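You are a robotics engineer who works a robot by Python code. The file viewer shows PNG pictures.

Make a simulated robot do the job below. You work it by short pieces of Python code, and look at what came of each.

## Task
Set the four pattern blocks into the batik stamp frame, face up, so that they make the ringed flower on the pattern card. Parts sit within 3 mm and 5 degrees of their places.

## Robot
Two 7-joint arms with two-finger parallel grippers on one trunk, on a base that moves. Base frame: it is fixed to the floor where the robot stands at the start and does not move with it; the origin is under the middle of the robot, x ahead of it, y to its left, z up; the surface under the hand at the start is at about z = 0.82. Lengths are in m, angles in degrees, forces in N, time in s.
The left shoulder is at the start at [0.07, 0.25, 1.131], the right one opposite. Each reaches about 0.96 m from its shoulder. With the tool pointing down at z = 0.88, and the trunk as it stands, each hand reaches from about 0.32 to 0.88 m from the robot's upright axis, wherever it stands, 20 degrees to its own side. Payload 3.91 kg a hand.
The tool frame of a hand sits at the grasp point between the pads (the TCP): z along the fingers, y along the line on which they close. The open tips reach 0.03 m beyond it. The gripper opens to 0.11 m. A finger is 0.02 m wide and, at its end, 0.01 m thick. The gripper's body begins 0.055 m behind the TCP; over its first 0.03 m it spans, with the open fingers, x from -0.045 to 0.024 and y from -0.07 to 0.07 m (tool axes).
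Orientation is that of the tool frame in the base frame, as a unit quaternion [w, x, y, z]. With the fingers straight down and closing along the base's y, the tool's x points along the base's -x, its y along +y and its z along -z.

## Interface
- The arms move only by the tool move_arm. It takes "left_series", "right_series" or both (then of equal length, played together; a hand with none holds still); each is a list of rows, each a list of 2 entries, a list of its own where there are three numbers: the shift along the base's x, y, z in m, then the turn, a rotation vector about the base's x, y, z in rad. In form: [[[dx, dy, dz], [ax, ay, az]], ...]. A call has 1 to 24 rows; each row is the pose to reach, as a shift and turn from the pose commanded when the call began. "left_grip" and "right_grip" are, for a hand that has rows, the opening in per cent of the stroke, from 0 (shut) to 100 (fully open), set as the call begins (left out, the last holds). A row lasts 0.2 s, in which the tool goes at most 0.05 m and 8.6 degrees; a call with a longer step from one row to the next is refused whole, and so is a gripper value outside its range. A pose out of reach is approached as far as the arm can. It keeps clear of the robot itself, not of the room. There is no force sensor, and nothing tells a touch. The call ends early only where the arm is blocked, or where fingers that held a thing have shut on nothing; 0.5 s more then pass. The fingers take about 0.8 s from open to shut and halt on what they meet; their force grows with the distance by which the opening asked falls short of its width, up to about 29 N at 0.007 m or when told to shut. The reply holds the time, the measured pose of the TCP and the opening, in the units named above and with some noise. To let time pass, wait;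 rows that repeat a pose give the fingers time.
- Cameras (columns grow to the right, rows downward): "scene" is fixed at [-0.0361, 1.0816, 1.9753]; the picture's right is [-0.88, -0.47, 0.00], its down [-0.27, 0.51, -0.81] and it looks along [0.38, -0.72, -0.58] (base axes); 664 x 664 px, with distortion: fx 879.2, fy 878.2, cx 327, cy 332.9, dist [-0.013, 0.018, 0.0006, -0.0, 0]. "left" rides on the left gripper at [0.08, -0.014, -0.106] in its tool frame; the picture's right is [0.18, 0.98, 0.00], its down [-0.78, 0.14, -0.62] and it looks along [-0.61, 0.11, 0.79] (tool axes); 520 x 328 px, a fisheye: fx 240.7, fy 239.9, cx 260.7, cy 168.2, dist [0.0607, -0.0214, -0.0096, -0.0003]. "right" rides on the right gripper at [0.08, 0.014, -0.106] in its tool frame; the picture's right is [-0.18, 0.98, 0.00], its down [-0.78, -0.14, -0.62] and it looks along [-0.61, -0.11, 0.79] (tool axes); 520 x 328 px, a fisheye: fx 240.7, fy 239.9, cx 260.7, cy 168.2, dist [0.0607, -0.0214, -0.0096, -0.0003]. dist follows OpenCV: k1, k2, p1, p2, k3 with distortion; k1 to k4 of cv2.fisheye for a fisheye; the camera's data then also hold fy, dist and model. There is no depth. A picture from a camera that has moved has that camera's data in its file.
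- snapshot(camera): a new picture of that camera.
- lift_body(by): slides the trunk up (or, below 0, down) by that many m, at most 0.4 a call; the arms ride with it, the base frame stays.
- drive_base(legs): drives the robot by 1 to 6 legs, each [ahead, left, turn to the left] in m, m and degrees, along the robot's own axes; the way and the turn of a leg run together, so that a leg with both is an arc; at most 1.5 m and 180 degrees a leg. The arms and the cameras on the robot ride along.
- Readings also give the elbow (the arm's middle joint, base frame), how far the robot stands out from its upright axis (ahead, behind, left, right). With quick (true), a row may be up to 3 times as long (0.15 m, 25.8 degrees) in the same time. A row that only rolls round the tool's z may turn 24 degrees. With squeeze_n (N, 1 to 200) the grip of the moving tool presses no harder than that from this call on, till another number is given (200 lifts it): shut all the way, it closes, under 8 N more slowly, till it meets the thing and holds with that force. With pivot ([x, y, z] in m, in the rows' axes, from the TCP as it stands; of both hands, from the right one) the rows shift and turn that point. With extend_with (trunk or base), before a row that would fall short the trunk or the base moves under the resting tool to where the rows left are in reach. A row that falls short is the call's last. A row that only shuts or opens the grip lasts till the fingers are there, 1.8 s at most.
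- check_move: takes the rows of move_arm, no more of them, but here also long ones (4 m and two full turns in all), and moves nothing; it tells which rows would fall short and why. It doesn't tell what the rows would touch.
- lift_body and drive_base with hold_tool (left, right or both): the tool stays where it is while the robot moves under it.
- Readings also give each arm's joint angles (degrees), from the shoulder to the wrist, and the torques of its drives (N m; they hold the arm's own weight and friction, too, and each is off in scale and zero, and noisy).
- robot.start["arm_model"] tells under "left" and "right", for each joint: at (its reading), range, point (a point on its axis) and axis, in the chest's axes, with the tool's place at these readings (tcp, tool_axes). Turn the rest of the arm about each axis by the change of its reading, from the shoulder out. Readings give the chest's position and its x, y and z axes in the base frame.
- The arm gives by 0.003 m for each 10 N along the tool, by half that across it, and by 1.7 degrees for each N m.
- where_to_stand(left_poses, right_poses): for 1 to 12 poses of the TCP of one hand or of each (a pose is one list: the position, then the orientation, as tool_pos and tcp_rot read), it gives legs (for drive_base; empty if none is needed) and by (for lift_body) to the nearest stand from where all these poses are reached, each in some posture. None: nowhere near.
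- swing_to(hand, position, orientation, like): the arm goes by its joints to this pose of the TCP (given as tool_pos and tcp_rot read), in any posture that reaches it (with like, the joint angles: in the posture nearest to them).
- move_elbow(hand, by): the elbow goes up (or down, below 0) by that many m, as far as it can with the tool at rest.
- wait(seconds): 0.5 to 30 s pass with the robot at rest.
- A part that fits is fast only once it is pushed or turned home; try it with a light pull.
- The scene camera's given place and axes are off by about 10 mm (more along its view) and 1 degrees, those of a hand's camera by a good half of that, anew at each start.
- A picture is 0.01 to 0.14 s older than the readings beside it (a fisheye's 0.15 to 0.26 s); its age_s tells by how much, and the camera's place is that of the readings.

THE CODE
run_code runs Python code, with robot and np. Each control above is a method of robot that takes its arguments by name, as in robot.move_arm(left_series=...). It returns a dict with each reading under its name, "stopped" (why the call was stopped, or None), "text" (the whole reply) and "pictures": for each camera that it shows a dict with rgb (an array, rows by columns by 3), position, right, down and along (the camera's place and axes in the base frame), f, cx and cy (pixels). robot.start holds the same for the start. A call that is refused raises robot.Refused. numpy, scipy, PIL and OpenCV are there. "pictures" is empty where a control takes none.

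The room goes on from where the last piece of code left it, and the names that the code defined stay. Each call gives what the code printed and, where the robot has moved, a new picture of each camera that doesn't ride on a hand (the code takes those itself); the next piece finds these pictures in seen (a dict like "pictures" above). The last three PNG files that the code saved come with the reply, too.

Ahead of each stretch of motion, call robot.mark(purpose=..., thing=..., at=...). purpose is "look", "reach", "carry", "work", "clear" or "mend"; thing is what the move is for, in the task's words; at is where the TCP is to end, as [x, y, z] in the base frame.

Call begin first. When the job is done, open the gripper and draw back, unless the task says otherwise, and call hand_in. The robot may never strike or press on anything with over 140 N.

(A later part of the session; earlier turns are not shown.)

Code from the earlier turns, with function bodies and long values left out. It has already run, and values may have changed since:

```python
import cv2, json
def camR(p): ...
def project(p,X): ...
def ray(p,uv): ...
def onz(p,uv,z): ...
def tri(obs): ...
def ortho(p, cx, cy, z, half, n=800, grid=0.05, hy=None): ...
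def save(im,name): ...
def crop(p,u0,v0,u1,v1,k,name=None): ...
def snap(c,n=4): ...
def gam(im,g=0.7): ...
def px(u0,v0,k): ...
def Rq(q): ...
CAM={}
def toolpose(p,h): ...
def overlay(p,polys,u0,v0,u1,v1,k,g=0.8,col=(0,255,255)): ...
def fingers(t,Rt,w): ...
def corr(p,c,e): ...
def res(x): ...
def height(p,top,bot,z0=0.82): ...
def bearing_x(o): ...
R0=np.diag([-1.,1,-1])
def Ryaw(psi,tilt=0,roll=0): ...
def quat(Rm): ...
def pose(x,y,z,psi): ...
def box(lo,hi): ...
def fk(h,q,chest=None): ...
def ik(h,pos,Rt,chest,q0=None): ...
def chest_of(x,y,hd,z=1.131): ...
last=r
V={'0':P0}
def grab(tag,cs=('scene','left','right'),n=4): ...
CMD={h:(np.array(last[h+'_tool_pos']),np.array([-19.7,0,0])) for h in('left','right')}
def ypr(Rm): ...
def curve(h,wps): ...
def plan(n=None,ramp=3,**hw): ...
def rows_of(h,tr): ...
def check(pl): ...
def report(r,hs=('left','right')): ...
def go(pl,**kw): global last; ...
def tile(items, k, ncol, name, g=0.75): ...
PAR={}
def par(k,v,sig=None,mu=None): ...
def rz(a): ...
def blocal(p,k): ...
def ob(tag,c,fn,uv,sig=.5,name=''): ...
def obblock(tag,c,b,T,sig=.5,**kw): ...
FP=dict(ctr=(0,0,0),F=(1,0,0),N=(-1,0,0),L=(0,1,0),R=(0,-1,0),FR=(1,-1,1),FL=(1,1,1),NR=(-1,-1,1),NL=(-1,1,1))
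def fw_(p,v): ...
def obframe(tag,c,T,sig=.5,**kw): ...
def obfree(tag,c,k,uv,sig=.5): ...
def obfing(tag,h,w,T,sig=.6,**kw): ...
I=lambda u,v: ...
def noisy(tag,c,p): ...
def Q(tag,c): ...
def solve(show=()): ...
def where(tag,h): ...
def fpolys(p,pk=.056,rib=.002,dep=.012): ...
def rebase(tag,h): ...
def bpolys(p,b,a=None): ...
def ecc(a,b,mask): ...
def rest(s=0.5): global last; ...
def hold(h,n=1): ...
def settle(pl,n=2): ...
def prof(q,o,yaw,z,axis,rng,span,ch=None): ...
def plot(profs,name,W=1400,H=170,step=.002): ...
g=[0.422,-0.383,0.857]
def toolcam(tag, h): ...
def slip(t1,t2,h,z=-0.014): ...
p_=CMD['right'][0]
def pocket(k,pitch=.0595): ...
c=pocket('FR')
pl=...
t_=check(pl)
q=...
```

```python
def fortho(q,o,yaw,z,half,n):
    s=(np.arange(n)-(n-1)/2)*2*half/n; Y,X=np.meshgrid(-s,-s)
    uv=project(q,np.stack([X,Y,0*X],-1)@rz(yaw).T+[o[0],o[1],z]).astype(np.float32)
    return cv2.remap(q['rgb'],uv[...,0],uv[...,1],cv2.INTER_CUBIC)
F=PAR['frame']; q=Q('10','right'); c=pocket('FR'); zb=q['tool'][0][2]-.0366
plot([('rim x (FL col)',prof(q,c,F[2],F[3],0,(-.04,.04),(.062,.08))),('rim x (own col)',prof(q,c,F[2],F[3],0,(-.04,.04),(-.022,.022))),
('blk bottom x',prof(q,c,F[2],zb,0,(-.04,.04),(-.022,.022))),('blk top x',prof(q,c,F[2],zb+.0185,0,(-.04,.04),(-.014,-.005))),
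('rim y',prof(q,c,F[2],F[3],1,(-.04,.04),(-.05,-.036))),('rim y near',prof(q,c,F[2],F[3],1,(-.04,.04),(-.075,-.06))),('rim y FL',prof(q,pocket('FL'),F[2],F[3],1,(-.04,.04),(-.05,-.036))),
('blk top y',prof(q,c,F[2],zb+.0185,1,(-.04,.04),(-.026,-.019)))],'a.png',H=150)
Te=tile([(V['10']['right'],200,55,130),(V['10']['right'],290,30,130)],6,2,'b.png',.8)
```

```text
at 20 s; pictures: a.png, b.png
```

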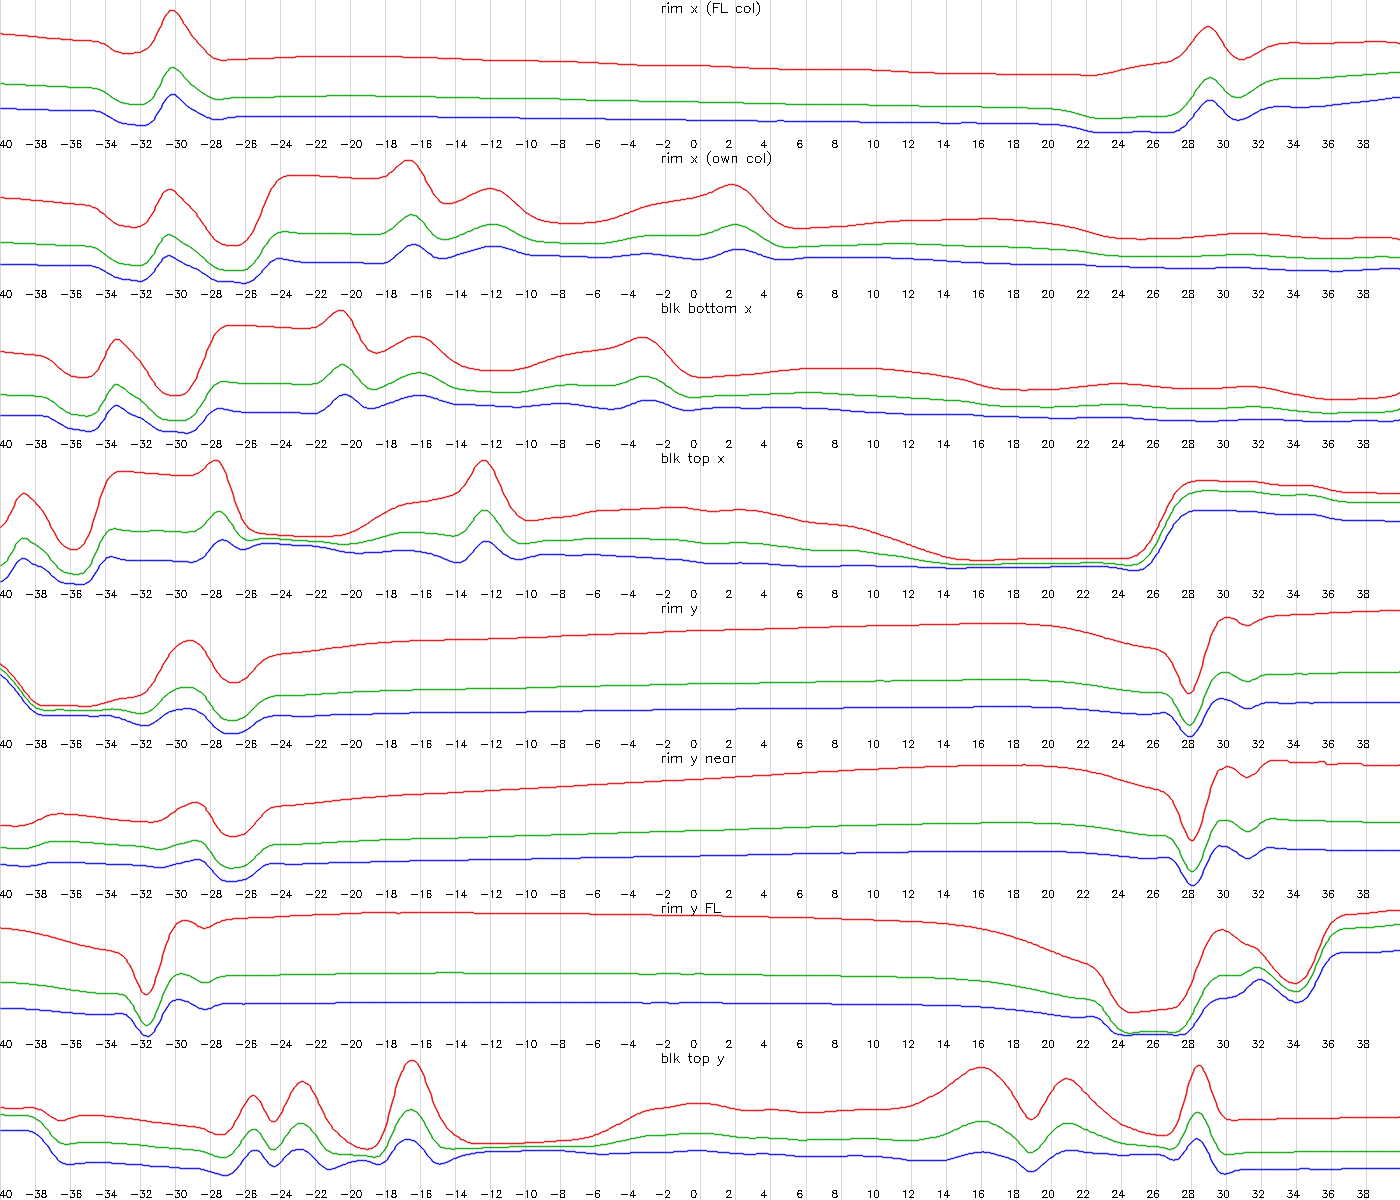

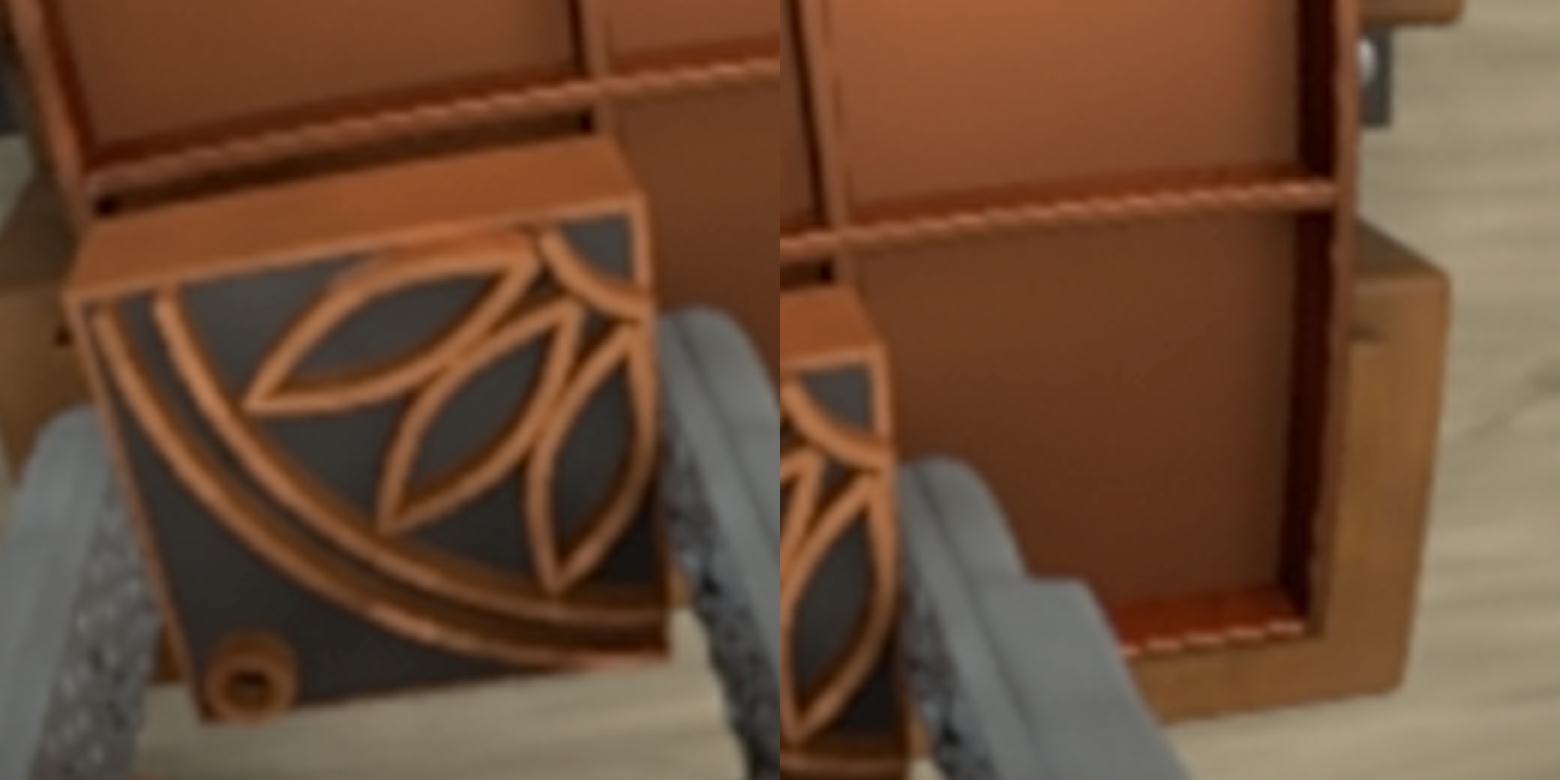

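```python
def rel(h,dx=0,dy=0,dz=0,dyaw=0,dt=0,dr=0):
    d=rz(PAR['frame'][2])@np.array([dx,dy,dz])/1000
    return tuple(np.r_[CMD[h][0]+d,CMD[h][1]+[dyaw,dt,dr]])
go(settle(plan(n=3,ramp=2,right=[rel('right',.8,-1.1,-8,.15)])))
grab('11',['right','left']); where('11','right')
q=Q('11','right'); zb=q['tool'][0][2]-.0366; print(zb)
plot([('rim x (FL col)',prof(q,c,F[2],F[3],0,(-.04,.04),(.062,.08))),
('blk bottom x',prof(q,c,F[2],zb,0,(-.04,.04),(-.022,.022))),
('rim y',prof(q,c,F[2],F[3],1,(-.04,.04),(-.05,-.036))),('rim y FL',prof(q,pocket('FL'),F[2],F[3],1,(-.04,.04),(-.05,-.036))),
('blk top y',prof(q,c,F[2],zb+.0185,1,(-.04,.04),(-.026,-.019)))],'a.png',H=150)
tile([(V['11']['right'],200,55,130),(V['11']['left'],0,150,130)],6,2,'b.png',.7)
```

```text
t 21.3 stopped None chest [0.0728, -0.0206, 1.1297]
left cmd [0.7954 0.084  0.9109] [-106.5541    0.246     0.2095] | err mm [1.  0.7 0.2] deg [-0.03 -0.11 -0.03] w 0.0753
   q [86.5, 50.7, -88.5, 87.4, 87.7, -88.8, -50.3] tq [18.82, -0.95, 10.51, -0.74, -0.14, 0.06, 0.22] elbow [0.5705, 0.3775, 1.115]
right cmd [0.5778 0.0051 0.939 ] [-6.  0.  0.] | err mm [ 0.4  0.4 -2.6] deg [-0.65  0.12 -0.11] w 0.0545
   q [92.7, -8.0, -92.8, 84.5, 92.9, -87.0, 79.2] tq [24.98, 0.76, 10.46, 0.46, -0.02, -0.13, -0.11] elbow [0.443, -0.3425, 1.1491]
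right pos [0.5785 0.0057 0.9369] ang [-6.41  0.27  0.07] err mm [ 0.7  0.5 -2.1] [-0.41  0.27  0.07]
0.900300586307578
at 21 s; pictures: scene, a.png, b.png
```

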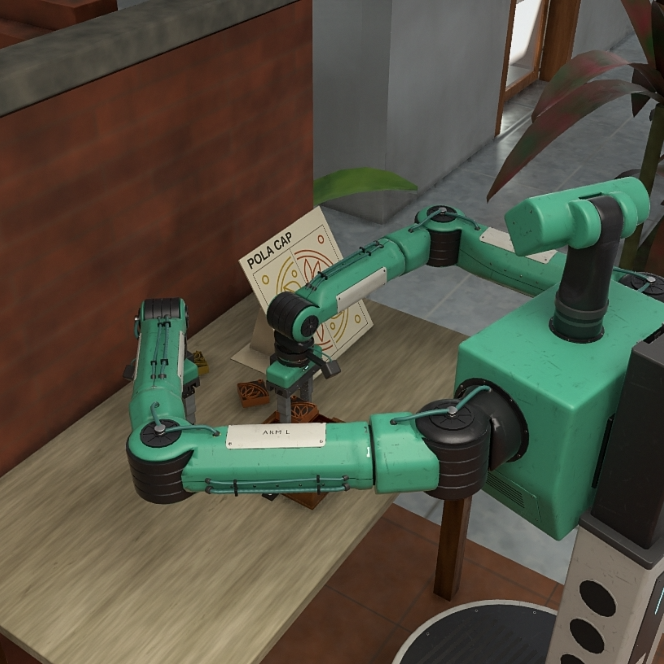

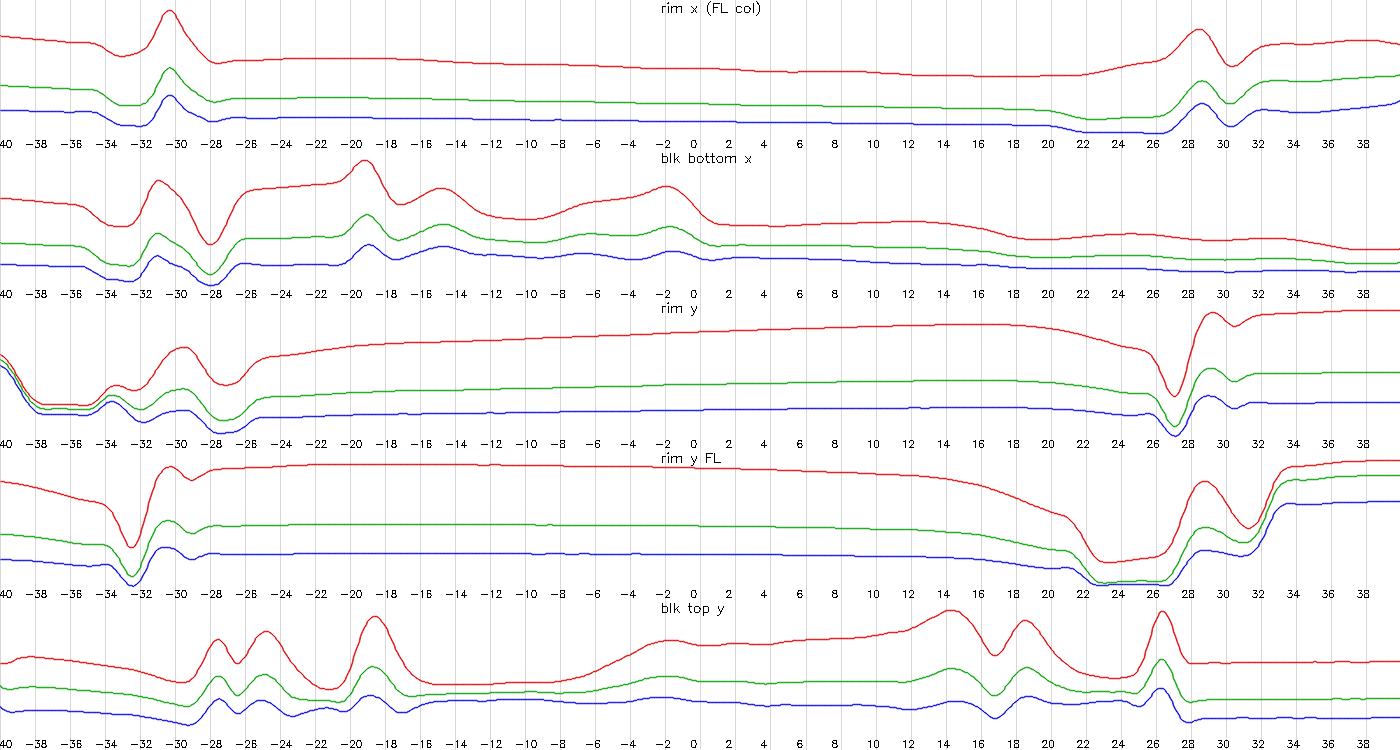

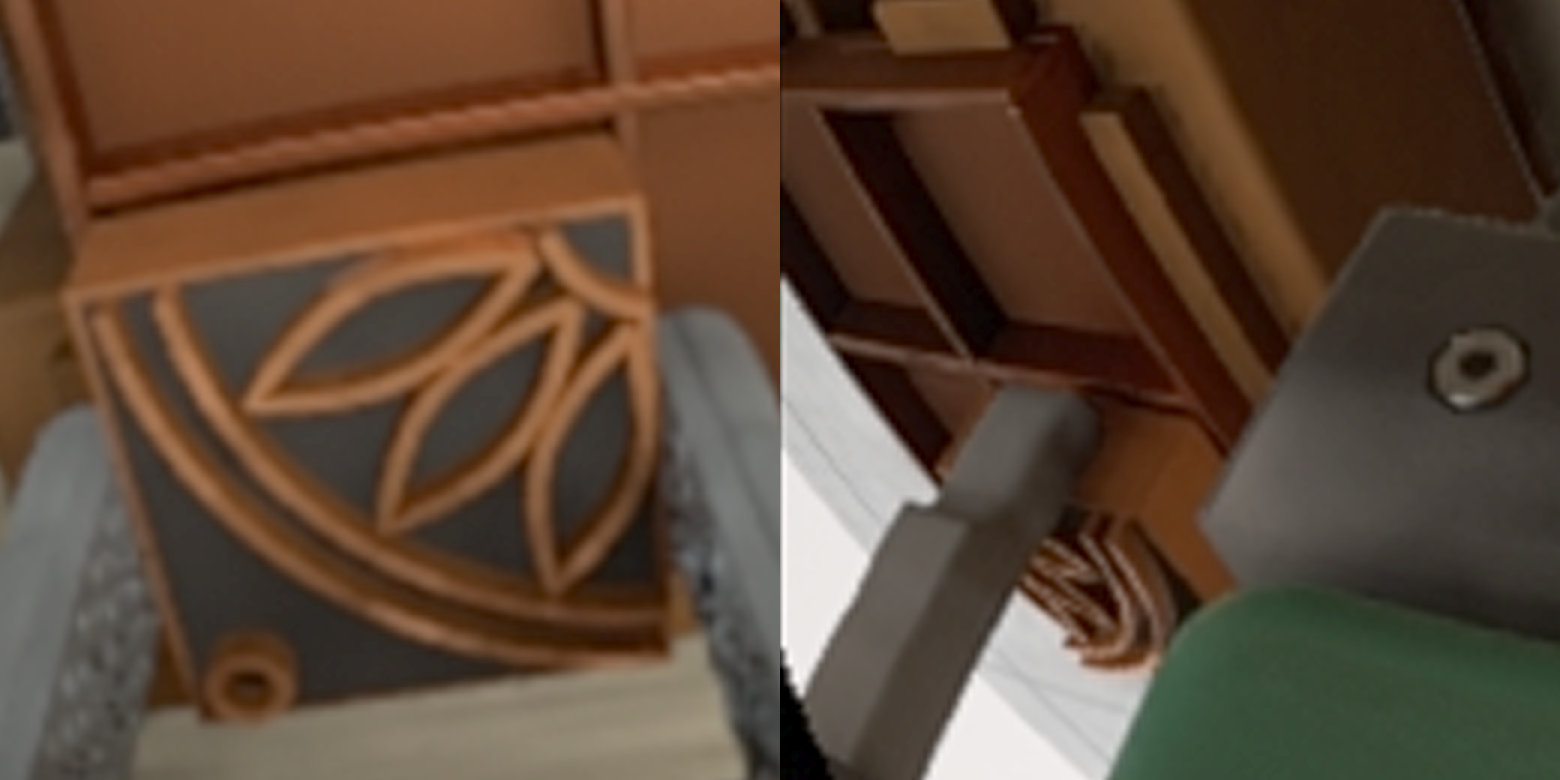

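```python
def rows(h,*ds): return {h:np.array([rel(h,*d) for d in ds])}
go(settle(rows('right',(-.5,.3,-.5),(-.5,.3,-1.5),(-.5,.3,-3),(-.5,.3,-5),(-.5,.3,-6.5),(-.5,.3,-7.2))))
grab('12',['right','left']); where('12','right'); slip('11','12','right')
q=Q('12','right'); zb=q['tool'][0][2]-.0366; print(zb)
plot([('rim x (FL col)',prof(q,c,F[2],F[3],0,(-.04,.04),(.062,.08))),
('blk top x',prof(q,c,F[2],zb+.0185,0,(-.04,.04),(-.014,-.005))),
('rim y',prof(q,c,F[2],F[3],1,(-.04,.04),(-.05,-.036))),('rim y FL',prof(q,pocket('FL'),F[2],F[3],1,(-.04,.04),(-.05,-.036))),
('blk top y',prof(q,c,F[2],zb+.0185,1,(-.04,.04),(-.026,-.019)))],'a.png',H=150)
tile([(V['12']['right'],200,55,130),(V['12']['left'],0,150,130)],6,2,'b.png',.7)
```

```text
t 23.0 stopped None chest [0.0725, -0.0205, 1.1297]
left cmd [0.7954 0.084  0.9109] [-106.5541    0.246     0.2095] | err mm [0.9 0.8 0.3] deg [-0.03 -0.11 -0.03] w 0.0753
   q [86.4, 50.7, -88.5, 87.3, 87.6, -88.8, -50.3] tq [18.65, -1.14, 10.3, -1.15, -0.11, 0.04, 0.19] elbow [0.5705, 0.3775, 1.115]
right cmd [0.5773 0.0055 0.9318] [-6.  0.  0.] | err mm [ 0.5  1.9 -0.6] deg [ 0.04 -0.01  0.23] w 0.0542
   q [92.3, -8.1, -93.2, 84.5, 92.4, -86.8, 78.8] tq [22.26, 0.02, 9.2, 0.42, 0.06, -0.24, 0.01] elbow [0.4438, -0.3394, 1.1449]
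right pos [0.577  0.0074 0.9313] ang [-5.85  0.08  0.21] err mm [-0.3  2.  -0.5] [0.15 0.08 0.21]
slip 11 12 0.997 [ 1.     -0.0002  0.0002  0.9996] mm (right,near) [0.0089 0.0018]
0.894706161624656
at 23 s; pictures: scene, a.png, b.png
```

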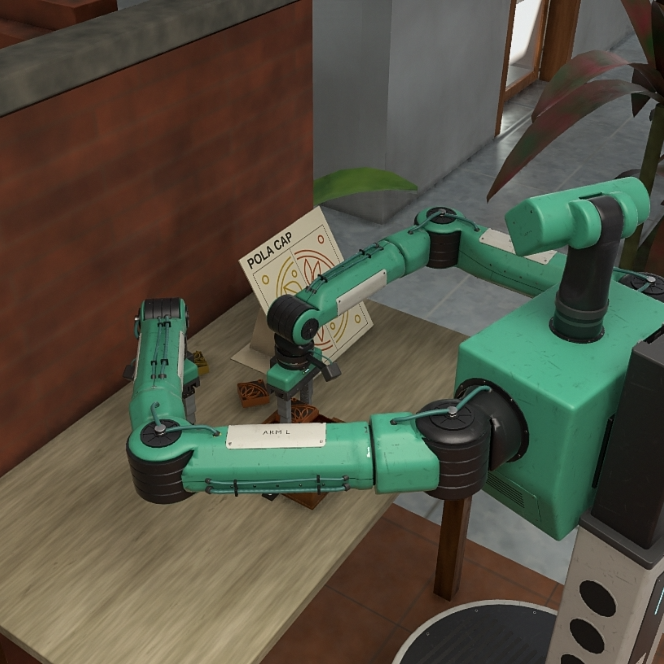

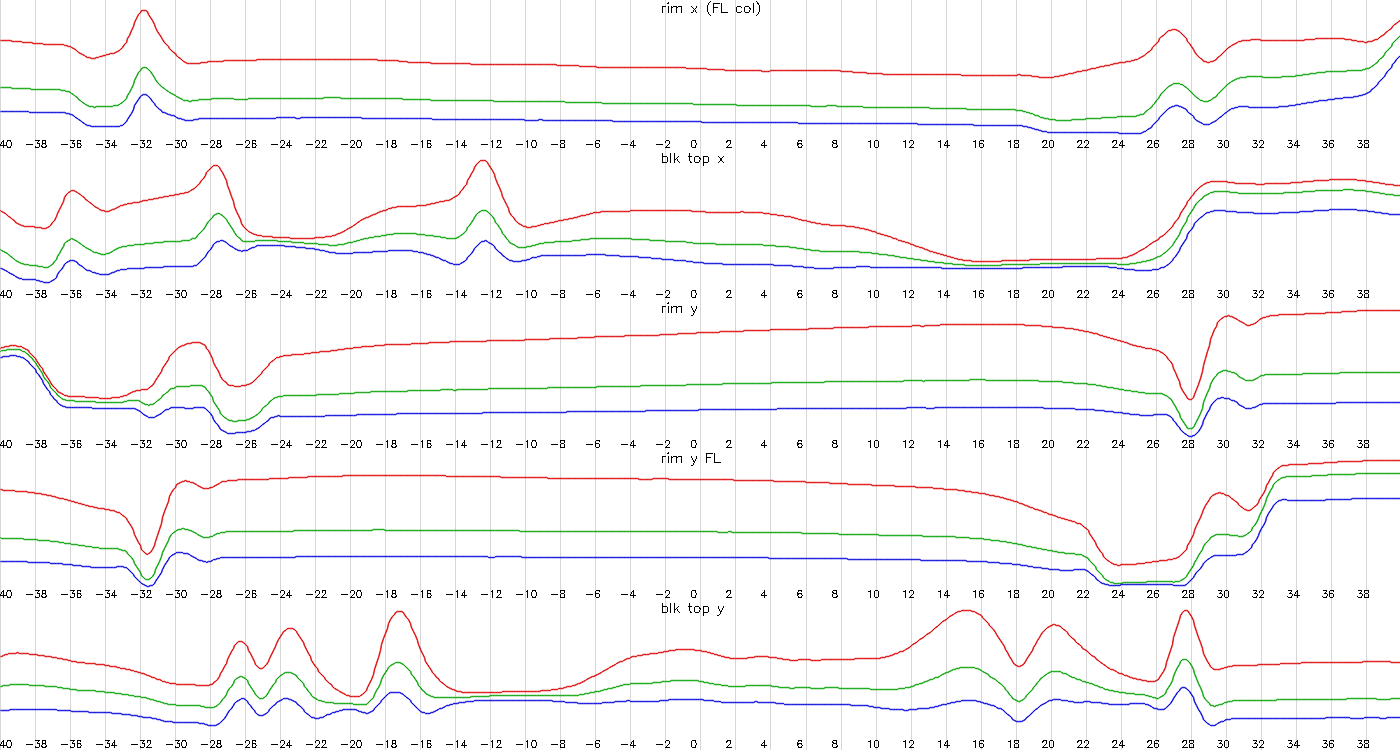

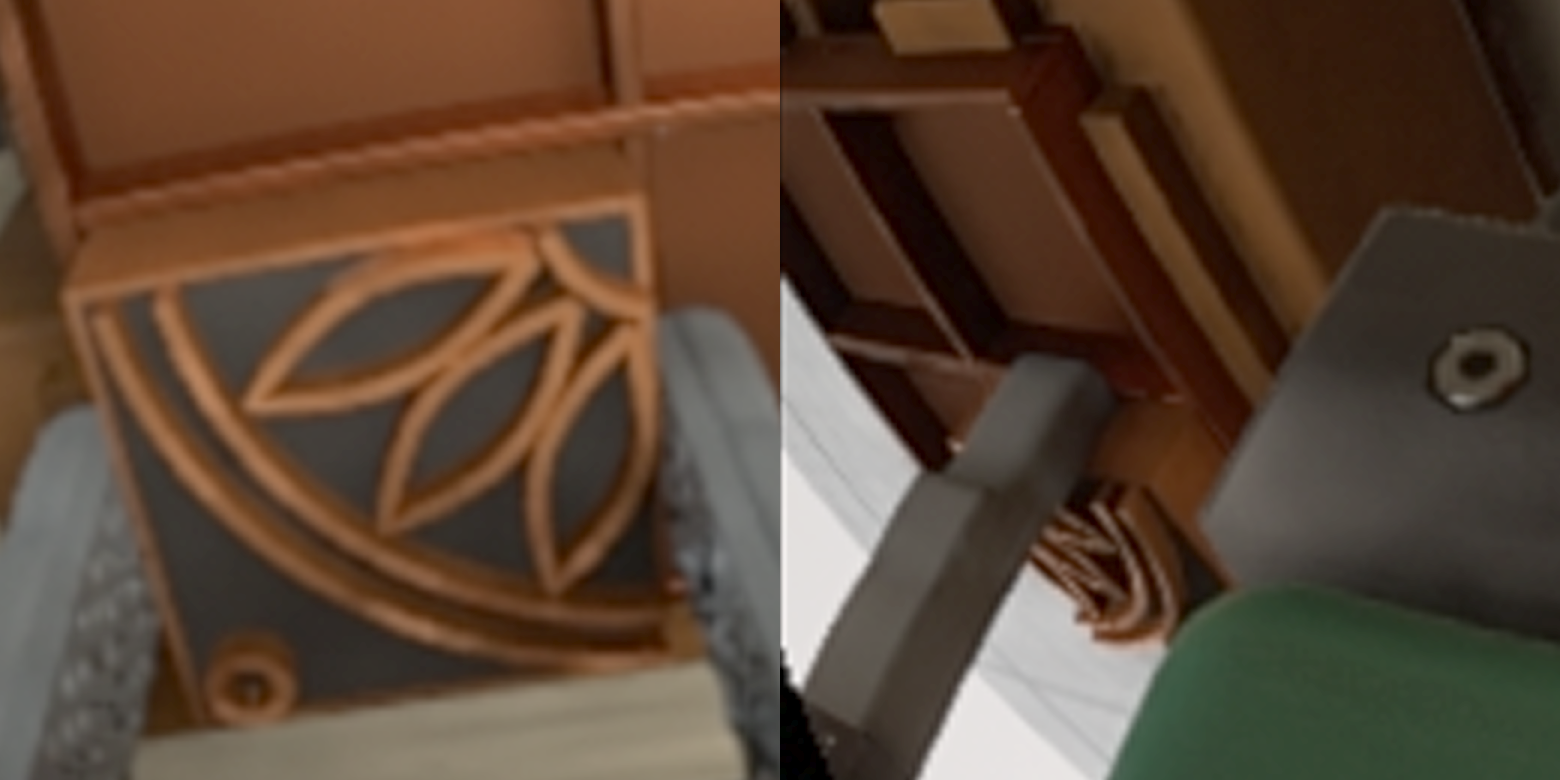

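```python
robot.mark(purpose='clear',thing='red pattern block',at=[0.42,-0.28,1.02])
go(hold('right',3),right_grip=58)
grab('13',['right','left']); where('13','right'); slip('12','13','right')
Tf=tile([(V['13']['right'],200,55,130),(V['13']['left'],0,150,130)],6,2,'b.png',.7)
```

```text
t 24.0 stopped None chest [0.0727, -0.0206, 1.1297]
left cmd [0.7954 0.084  0.9109] [-106.5541    0.246     0.2095] | err mm [0.9 0.6 0.3] deg [-0.03 -0.11 -0.03] w 0.0753
   q [86.5, 50.7, -88.5, 87.4, 87.7, -88.8, -50.3] tq [18.82, -0.64, 10.43, -1.24, -0.14, 0.07, 0.21] elbow [0.5705, 0.3775, 1.115]
right cmd [0.5773 0.0055 0.9318] [-6.  0.  0.] | err mm [ 0.1  0.8 -1.9] deg [0.04 0.1  0.23] w 0.0632
   q [92.2, -8.1, -93.3, 84.5, 92.3, -86.8, 78.8] tq [23.47, 0.29, 10.2, -0.49, -0.05, -0.17, 0.01] elbow [0.4457, -0.3407, 1.1454]
right pos [0.579  0.0064 0.9311] ang [-5.8   0.12  0.15] err mm [ 1.6  0.9 -0.7] [0.2  0.12 0.15]
slip 12 13 0.89 [ 0.9674 -0.0042  0.0082  0.9629] mm (right,near) [-0.2483  3.2361]
at 24 s; pictures: scene, b.png
```

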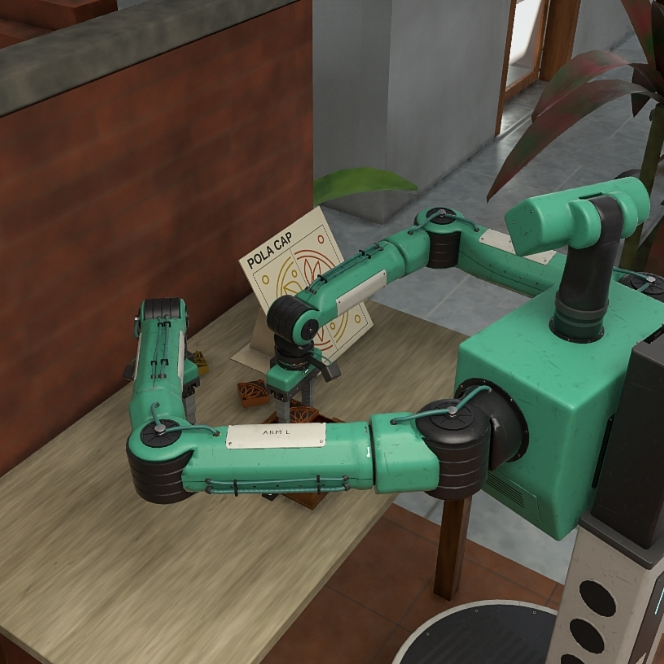

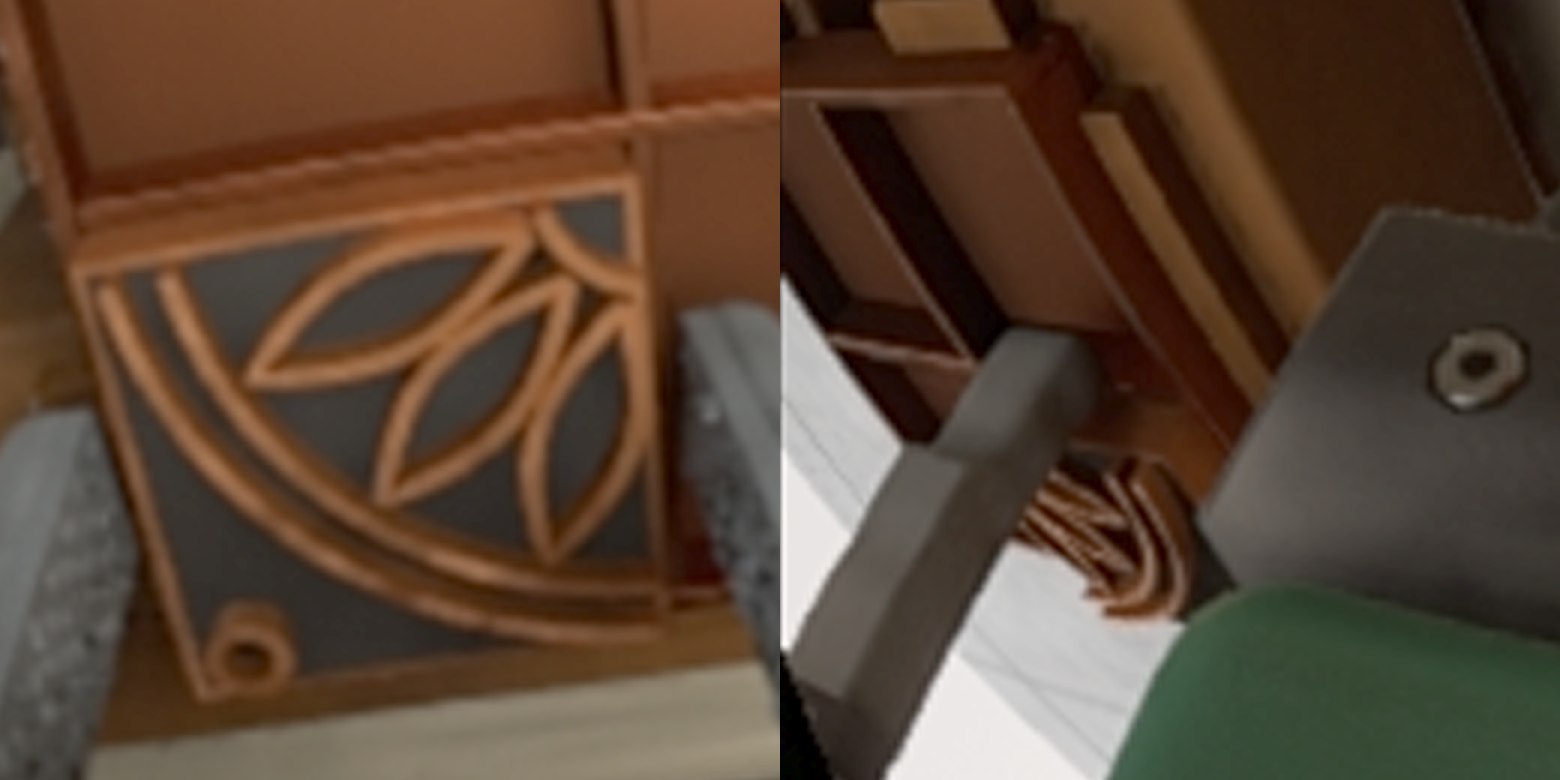

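```python
t,Rt=Q('10','right')['tool']
blk=[x@Rt.T+t for x in box((-.0265,-.0275,.0181),(.0285,.0275,.0366))]
ql=Q('10','left')
save(np.hstack([overlay(ql,f,0,190,90,280,8,.55) for f in (blk+fingers(t,Rt,.0545)+fpolys(PAR,.057,.0025,0.0001),[])]),'c.png')
rebase('13','left'); rebase('13','right')
print(PAR['Y1'],np.degrees(PAR['Y1'][2])-180)
g=[0.7985,0.0807,0.8595]; pr=CMD['right'][0]
pl=settle(plan(n=11,left=[(*g[:2],0.885,-107.1),(*g,-107.1)],right=[(pr[0],pr[1],0.99,-6),(0.555,-0.06,1.01,-6),(0.49,-0.25,1.0,-6)]))
t_=check(pl); print(len(pl['right']),t_); print(pl['right'][:5])
if t_.startswith('every'):
    robot.mark(purpose='reach',thing='yellow pattern block (left hand), while the right hand draws back',at=g)
    go(pl,left_grip=62)
    grab('14'); where('14','left'); where('14','right')
    q=Q('14','left')
    save(overlay(q,bpolys(PAR,'Y1')+fingers(*q['tool'],last['left_grip_width']),190,55,345,195,6,.7),'a.png')
    save(gam(crop(V['14']['right'],300,0,520,200,4),.7),'b.png')
```

```text
[0.7985 0.0807 1.2725] -107.09283299007828
13 every row is in reach
[[ 0.5782  0.0059  0.9393 -5.8773  0.0987  0.1555]
 [ 0.5761 -0.0004  0.9588 -5.9209  0.0636  0.1002]
 [ 0.568  -0.0234  0.9806 -5.9638  0.0291  0.0459]
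 [ 0.5567 -0.056   0.9928 -5.9844  0.0126  0.0198]
 [ 0.5449 -0.0903  0.9987 -5.9933  0.0054  0.0084]]
t 26.8 stopped None chest [0.0708, -0.0226, 1.1315]
left cmd [0.7985 0.0807 0.8595] [-107.1    0.     0. ] | err mm [-1.1 -1.4 -0.1] deg [ 0.01 -0.34  0.11] w 0.0681
   q [81.7, 49.8, -89.2, 85.6, 85.2, -83.7, -51.5] tq [18.78, 0.72, 10.64, -0.5, -0.15, 0.06, 0.21] elbow [0.571, 0.3776, 1.0943]
right cmd [ 0.49 -0.25  1.  ] [-6.  0.  0.] | err mm [-0.7 -1.3  0. ] deg [-0.42 -0.22 -0.13] w 0.0632
   q [96.1, 31.6, -87.1, 116.7, 97.0, -92.7, 72.2] tq [22.77, -0.15, 9.87, -0.59, -0.02, -0.17, 0.01] elbow [0.3157, -0.579, 1.168]
left pos [0.7984 0.0804 0.8599] ang [-107.14   -0.31   -0.03] err mm [-0.1 -0.3  0.4] [-0.04 -0.31 -0.03]
right pos [ 0.489  -0.2511  1.0012] ang [-6.35 -0.19 -0.14] err mm [-1.  -1.1  1.2] [-0.35 -0.19 -0.14]
at 27 s; pictures: scene, c.png, a.png, b.png
```

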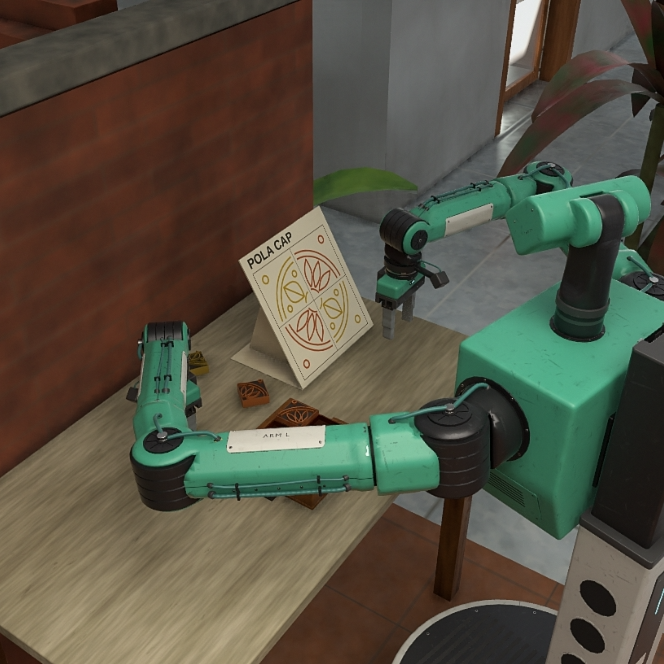

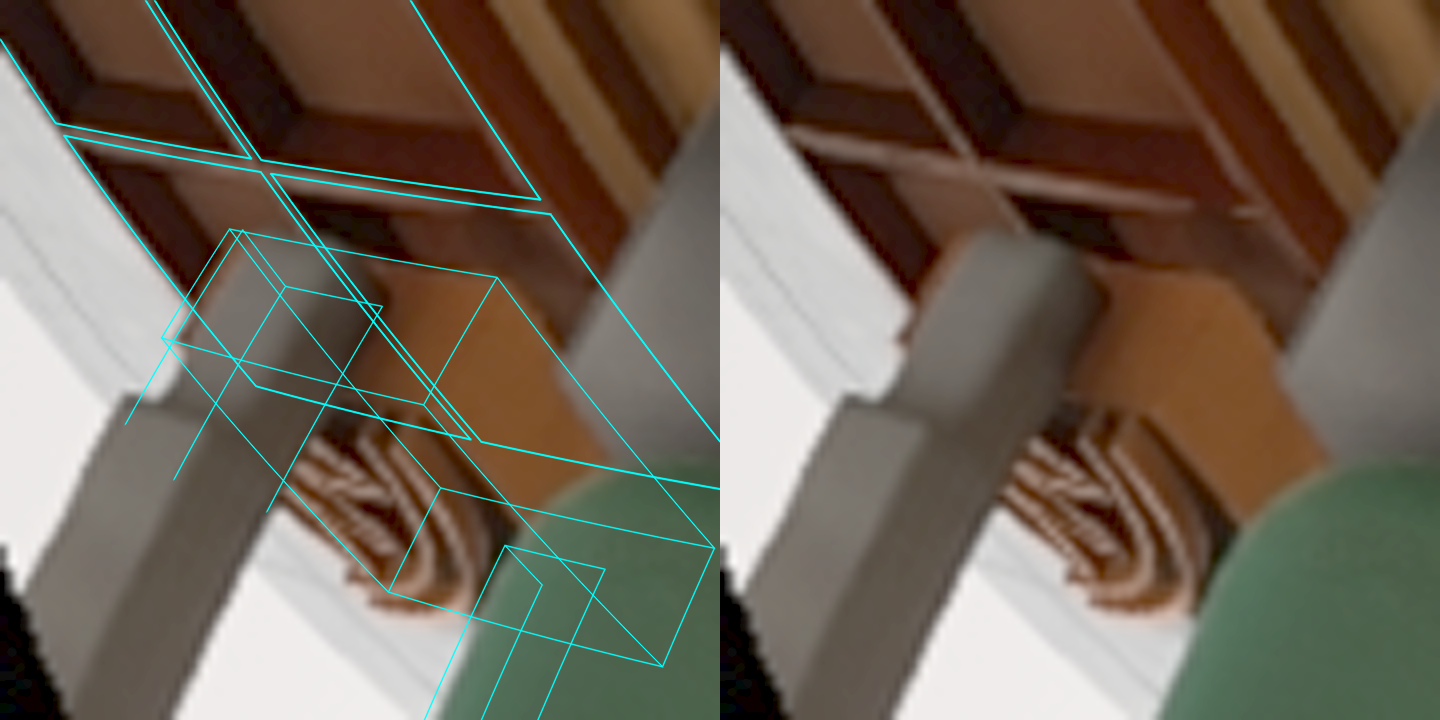

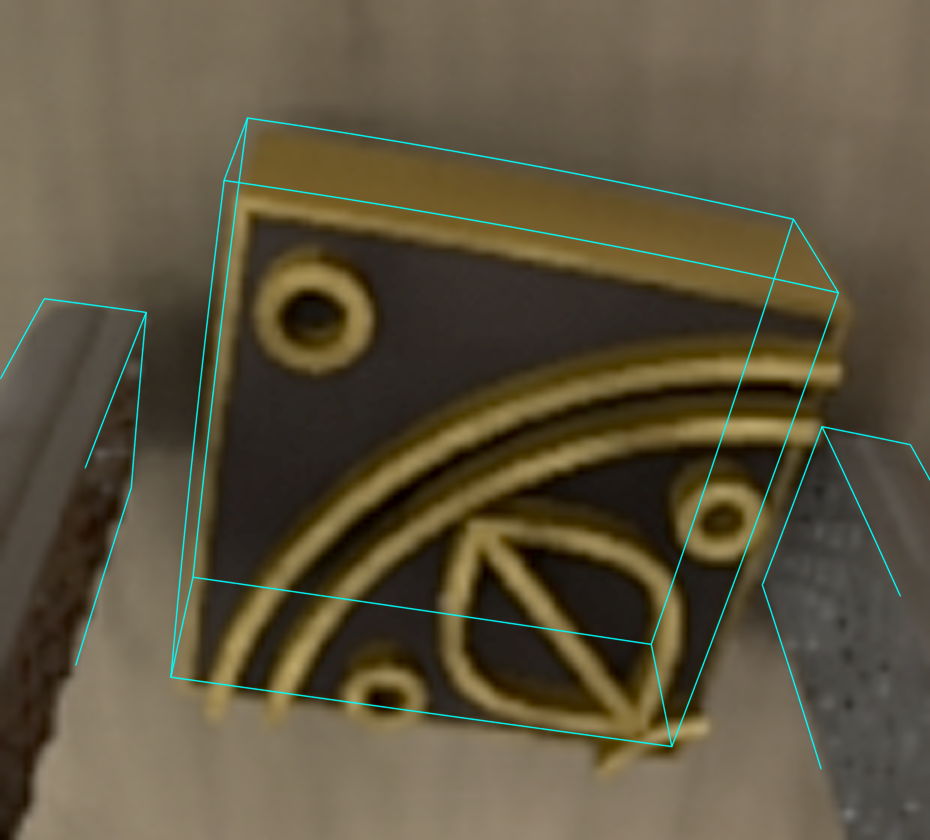

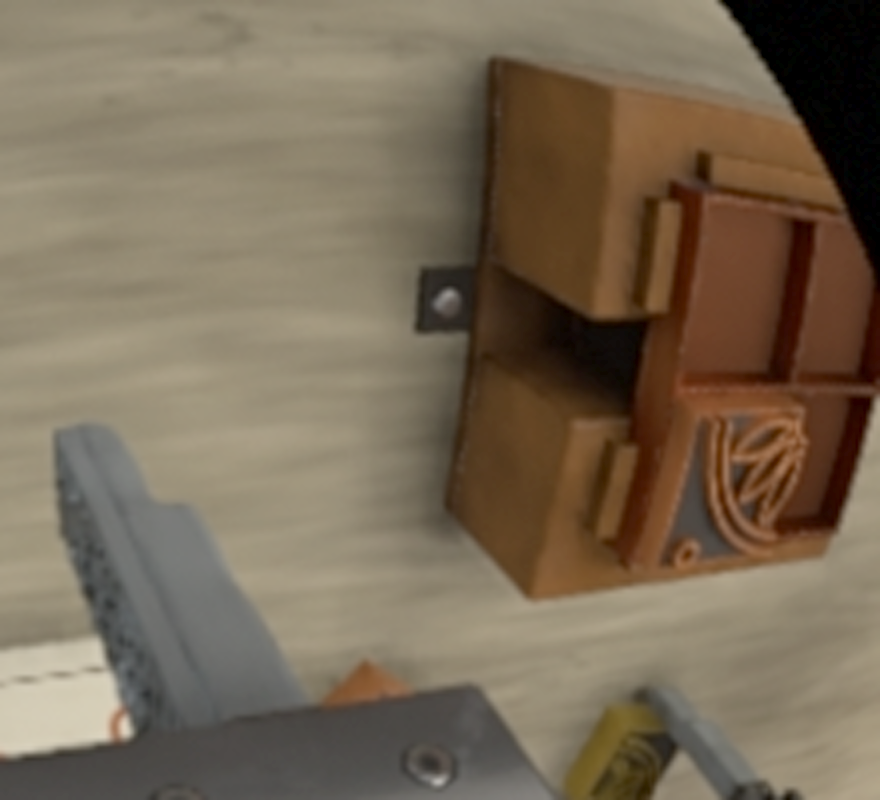

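```python
go(hold('left',5),left_grip=0,squeeze_n=200)
grab('15',['left'])
p_=CMD['left'][0]; c=pocket('NR'); print(c)
robot.mark(purpose='carry',thing='yellow pattern block',at=[float(c[0]),float(c[1]),0.93])
go(settle(plan(n=3,ramp=2,left=[(p_[0],p_[1],p_[2]+.012,-107.1)])))
grab('16',['left'])
save(gam(np.vstack([slip('14','15','left',-.0167),slip('15','16','left',-.0167)])),'a.png')
```

```text
t 28.2 stopped None chest [0.0709, -0.0227, 1.1315]
left cmd [0.7985 0.0807 0.8595] [-107.1    0.     0. ] | err mm [-0.8 -1.   0.1] deg [ 0.01 -0.16 -0.02] w 0.0545
   q [81.7, 49.8, -89.2, 85.7, 85.0, -83.7, -51.5] tq [19.3, 0.22, 10.68, -0.49, -0.1, 0.12, 0.22] elbow [0.571, 0.3776, 1.0943]
right cmd [ 0.49 -0.25  1.  ] [-6.  0.  0.] | err mm [-0.5 -1.2  0. ] deg [-0.42 -0.22 -0.13] w 0.0632
   q [96.2, 31.5, -87.1, 116.7, 97.0, -92.7, 72.2] tq [22.27, -1.02, 8.91, -0.98, 0.0, -0.09, -0.01] elbow [0.3157, -0.579, 1.168]
[0.518  0.0127 0.8985]
t 29.3 stopped None chest [0.0709, -0.0226, 1.1315]
left cmd [0.7985 0.0807 0.8715] [-107.1    0.     0. ] | err mm [-0.4  0.2 -0.6] deg [ 0.01 -0.16 -0.02] w 0.0545
   q [82.5, 50.1, -88.6, 86.2, 85.4, -85.0, -51.3] tq [19.61, 0.08, 11.07, -0.25, -0.06, 0.1, 0.22] elbow [0.5716, 0.3771, 1.096]
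right cmd [ 0.49 -0.25  1.  ] [-6.  0.  0.] | err mm [-0.5 -1.3  0. ] deg [-0.42 -0.11 -0.12] w 0.0632
   q [96.1, 31.5, -87.1, 116.7, 97.0, -92.7, 72.2] tq [22.22, -0.31, 9.64, -1.16, -0.13, -0.29, 0.02] elbow [0.3157, -0.579, 1.168]
slip 14 15 0.977 [ 0.9993  0.0029 -0.0038  1.0028] mm (right,near) [ 1.1017 -0.1891]
slip 15 16 0.998 [ 1.0004  0.0003 -0.0002  1.0001] mm (right,near) [-0.0029 -0.0078]
at 29 s; pictures: scene, a.png
```

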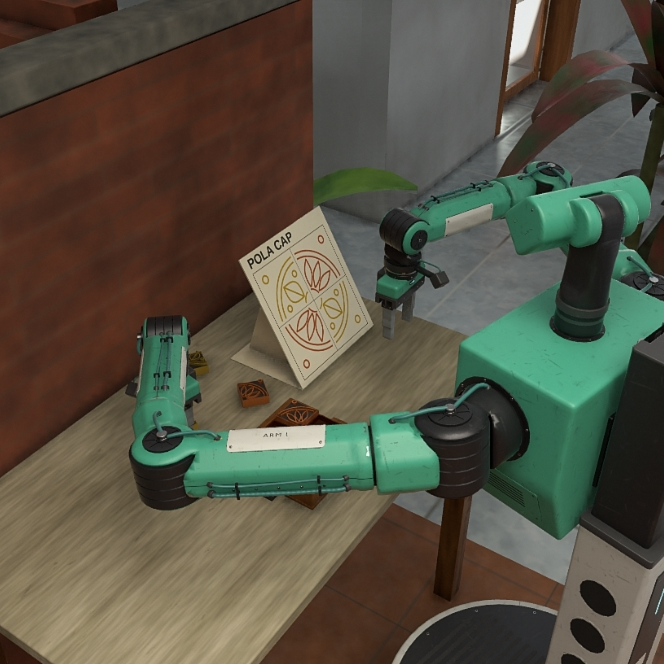

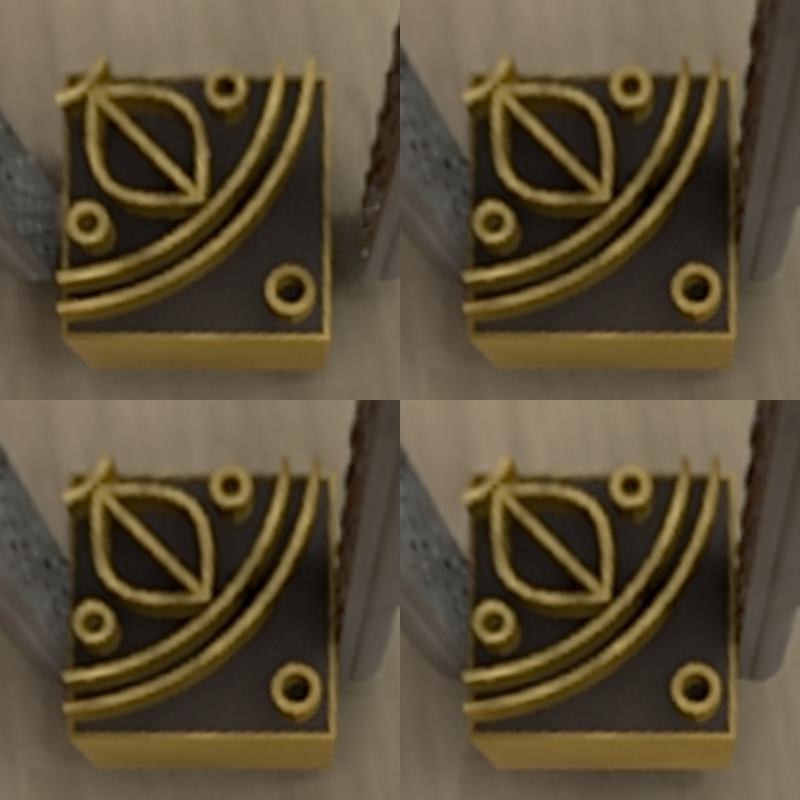

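```python
rebase('16','left'); p_=CMD['left'][0]
pl=settle(plan(n=18,left=[(0.785,0.078,0.94,-92),(0.63,0.05,1.0,-42),(c[0],c[1],0.99,-6.15),(c[0]-.001,c[1],0.954,-6.15)]))
t_=check(pl); print(len(pl['left']),t_); print(pl['left'][:,:4])
if t_.startswith('every'):
    go(pl)
    grab('17'); where('17','left'); slip('16','17','left',-.0167)
    q=Q('17','left')
    save(np.vstack([overlay(q,f,170,0,470,200,4,.65) for f in (fpolys(PAR,pk=.0568,rib=.0027,dep=.0095),[])]),'a.png')
    save(gam(crop(V['17']['right'],420,20,520,160,7),.7),'b.png')
```

```text
20 every row is in reach
[[   0.7962    0.0806    0.8782 -105.5357]
 [   0.7916    0.0796    0.8934 -101.7192]
 [   0.7815    0.0776    0.9136  -95.6576]
 [   0.7674    0.075     0.9318  -88.9224]
 [   0.751     0.0719    0.9464  -82.1872]
 [   0.7327    0.0686    0.9583  -75.4519]
 [   0.7128    0.065     0.9679  -68.7167]
 [   0.6919    0.0611    0.9757  -61.9814]
 [   0.671     0.0569    0.9825  -55.2461]
 [   0.6501    0.0523    0.9881  -48.5109]
 [   0.6292    0.0473    0.9923  -41.7756]
 [   0.6082    0.0417    0.995   -35.0404]
 [   0.5872    0.0356    0.9957  -28.3051]
 [   0.5661    0.0287    0.9941  -21.5699]
 [   0.545     0.0217    0.9891  -14.8346]
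 [   0.5265    0.0156    0.9778   -8.9974]
 [   0.5178    0.0129    0.9612   -6.3491]
 [   0.517     0.0127    0.954    -6.15  ]
 [   0.517     0.0127    0.954    -6.15  ]
 [   0.517     0.0127    0.954    -6.15  ]]
t 33.5 stopped None chest [0.0712, -0.022, 1.1313]
left cmd [0.517  0.0127 0.954 ] [-6.15  0.    0.  ] | err mm [1.  0.3 0.5] deg [ 0.08  0.12 -0.11] w 0.0545
   q [90.2, 50.6, -87.4, 132.8, 91.8, -91.9, 95.7] tq [14.52, -2.13, 8.81, -1.68, -0.03, 0.11, 0.28] elbow [0.567, 0.3801, 1.1356]
right cmd [ 0.49 -0.25  1.  ] [-6.  0.  0.] | err mm [-0.7 -1.6  0. ] deg [-0.42 -0.22 -0.13] w 0.0632
   q [97.0, 31.6, -88.0, 116.6, 97.4, -92.0, 72.0] tq [22.24, -0.76, 9.33, -0.87, -0.03, -0.16, 0.0] elbow [0.3145, -0.5767, 1.1766]
left pos [0.5178 0.0127 0.9537] ang [-6.18  0.22  0.03] err mm [ 0.9  0.  -0.3] [-0.03  0.22  0.03]
slip 16 17 0.86 [ 0.9993 -0.0057  0.0016  0.9982] mm (right,near) [-0.1272 -0.0051]
at 34 s; pictures: scene, a.png, b.png
```

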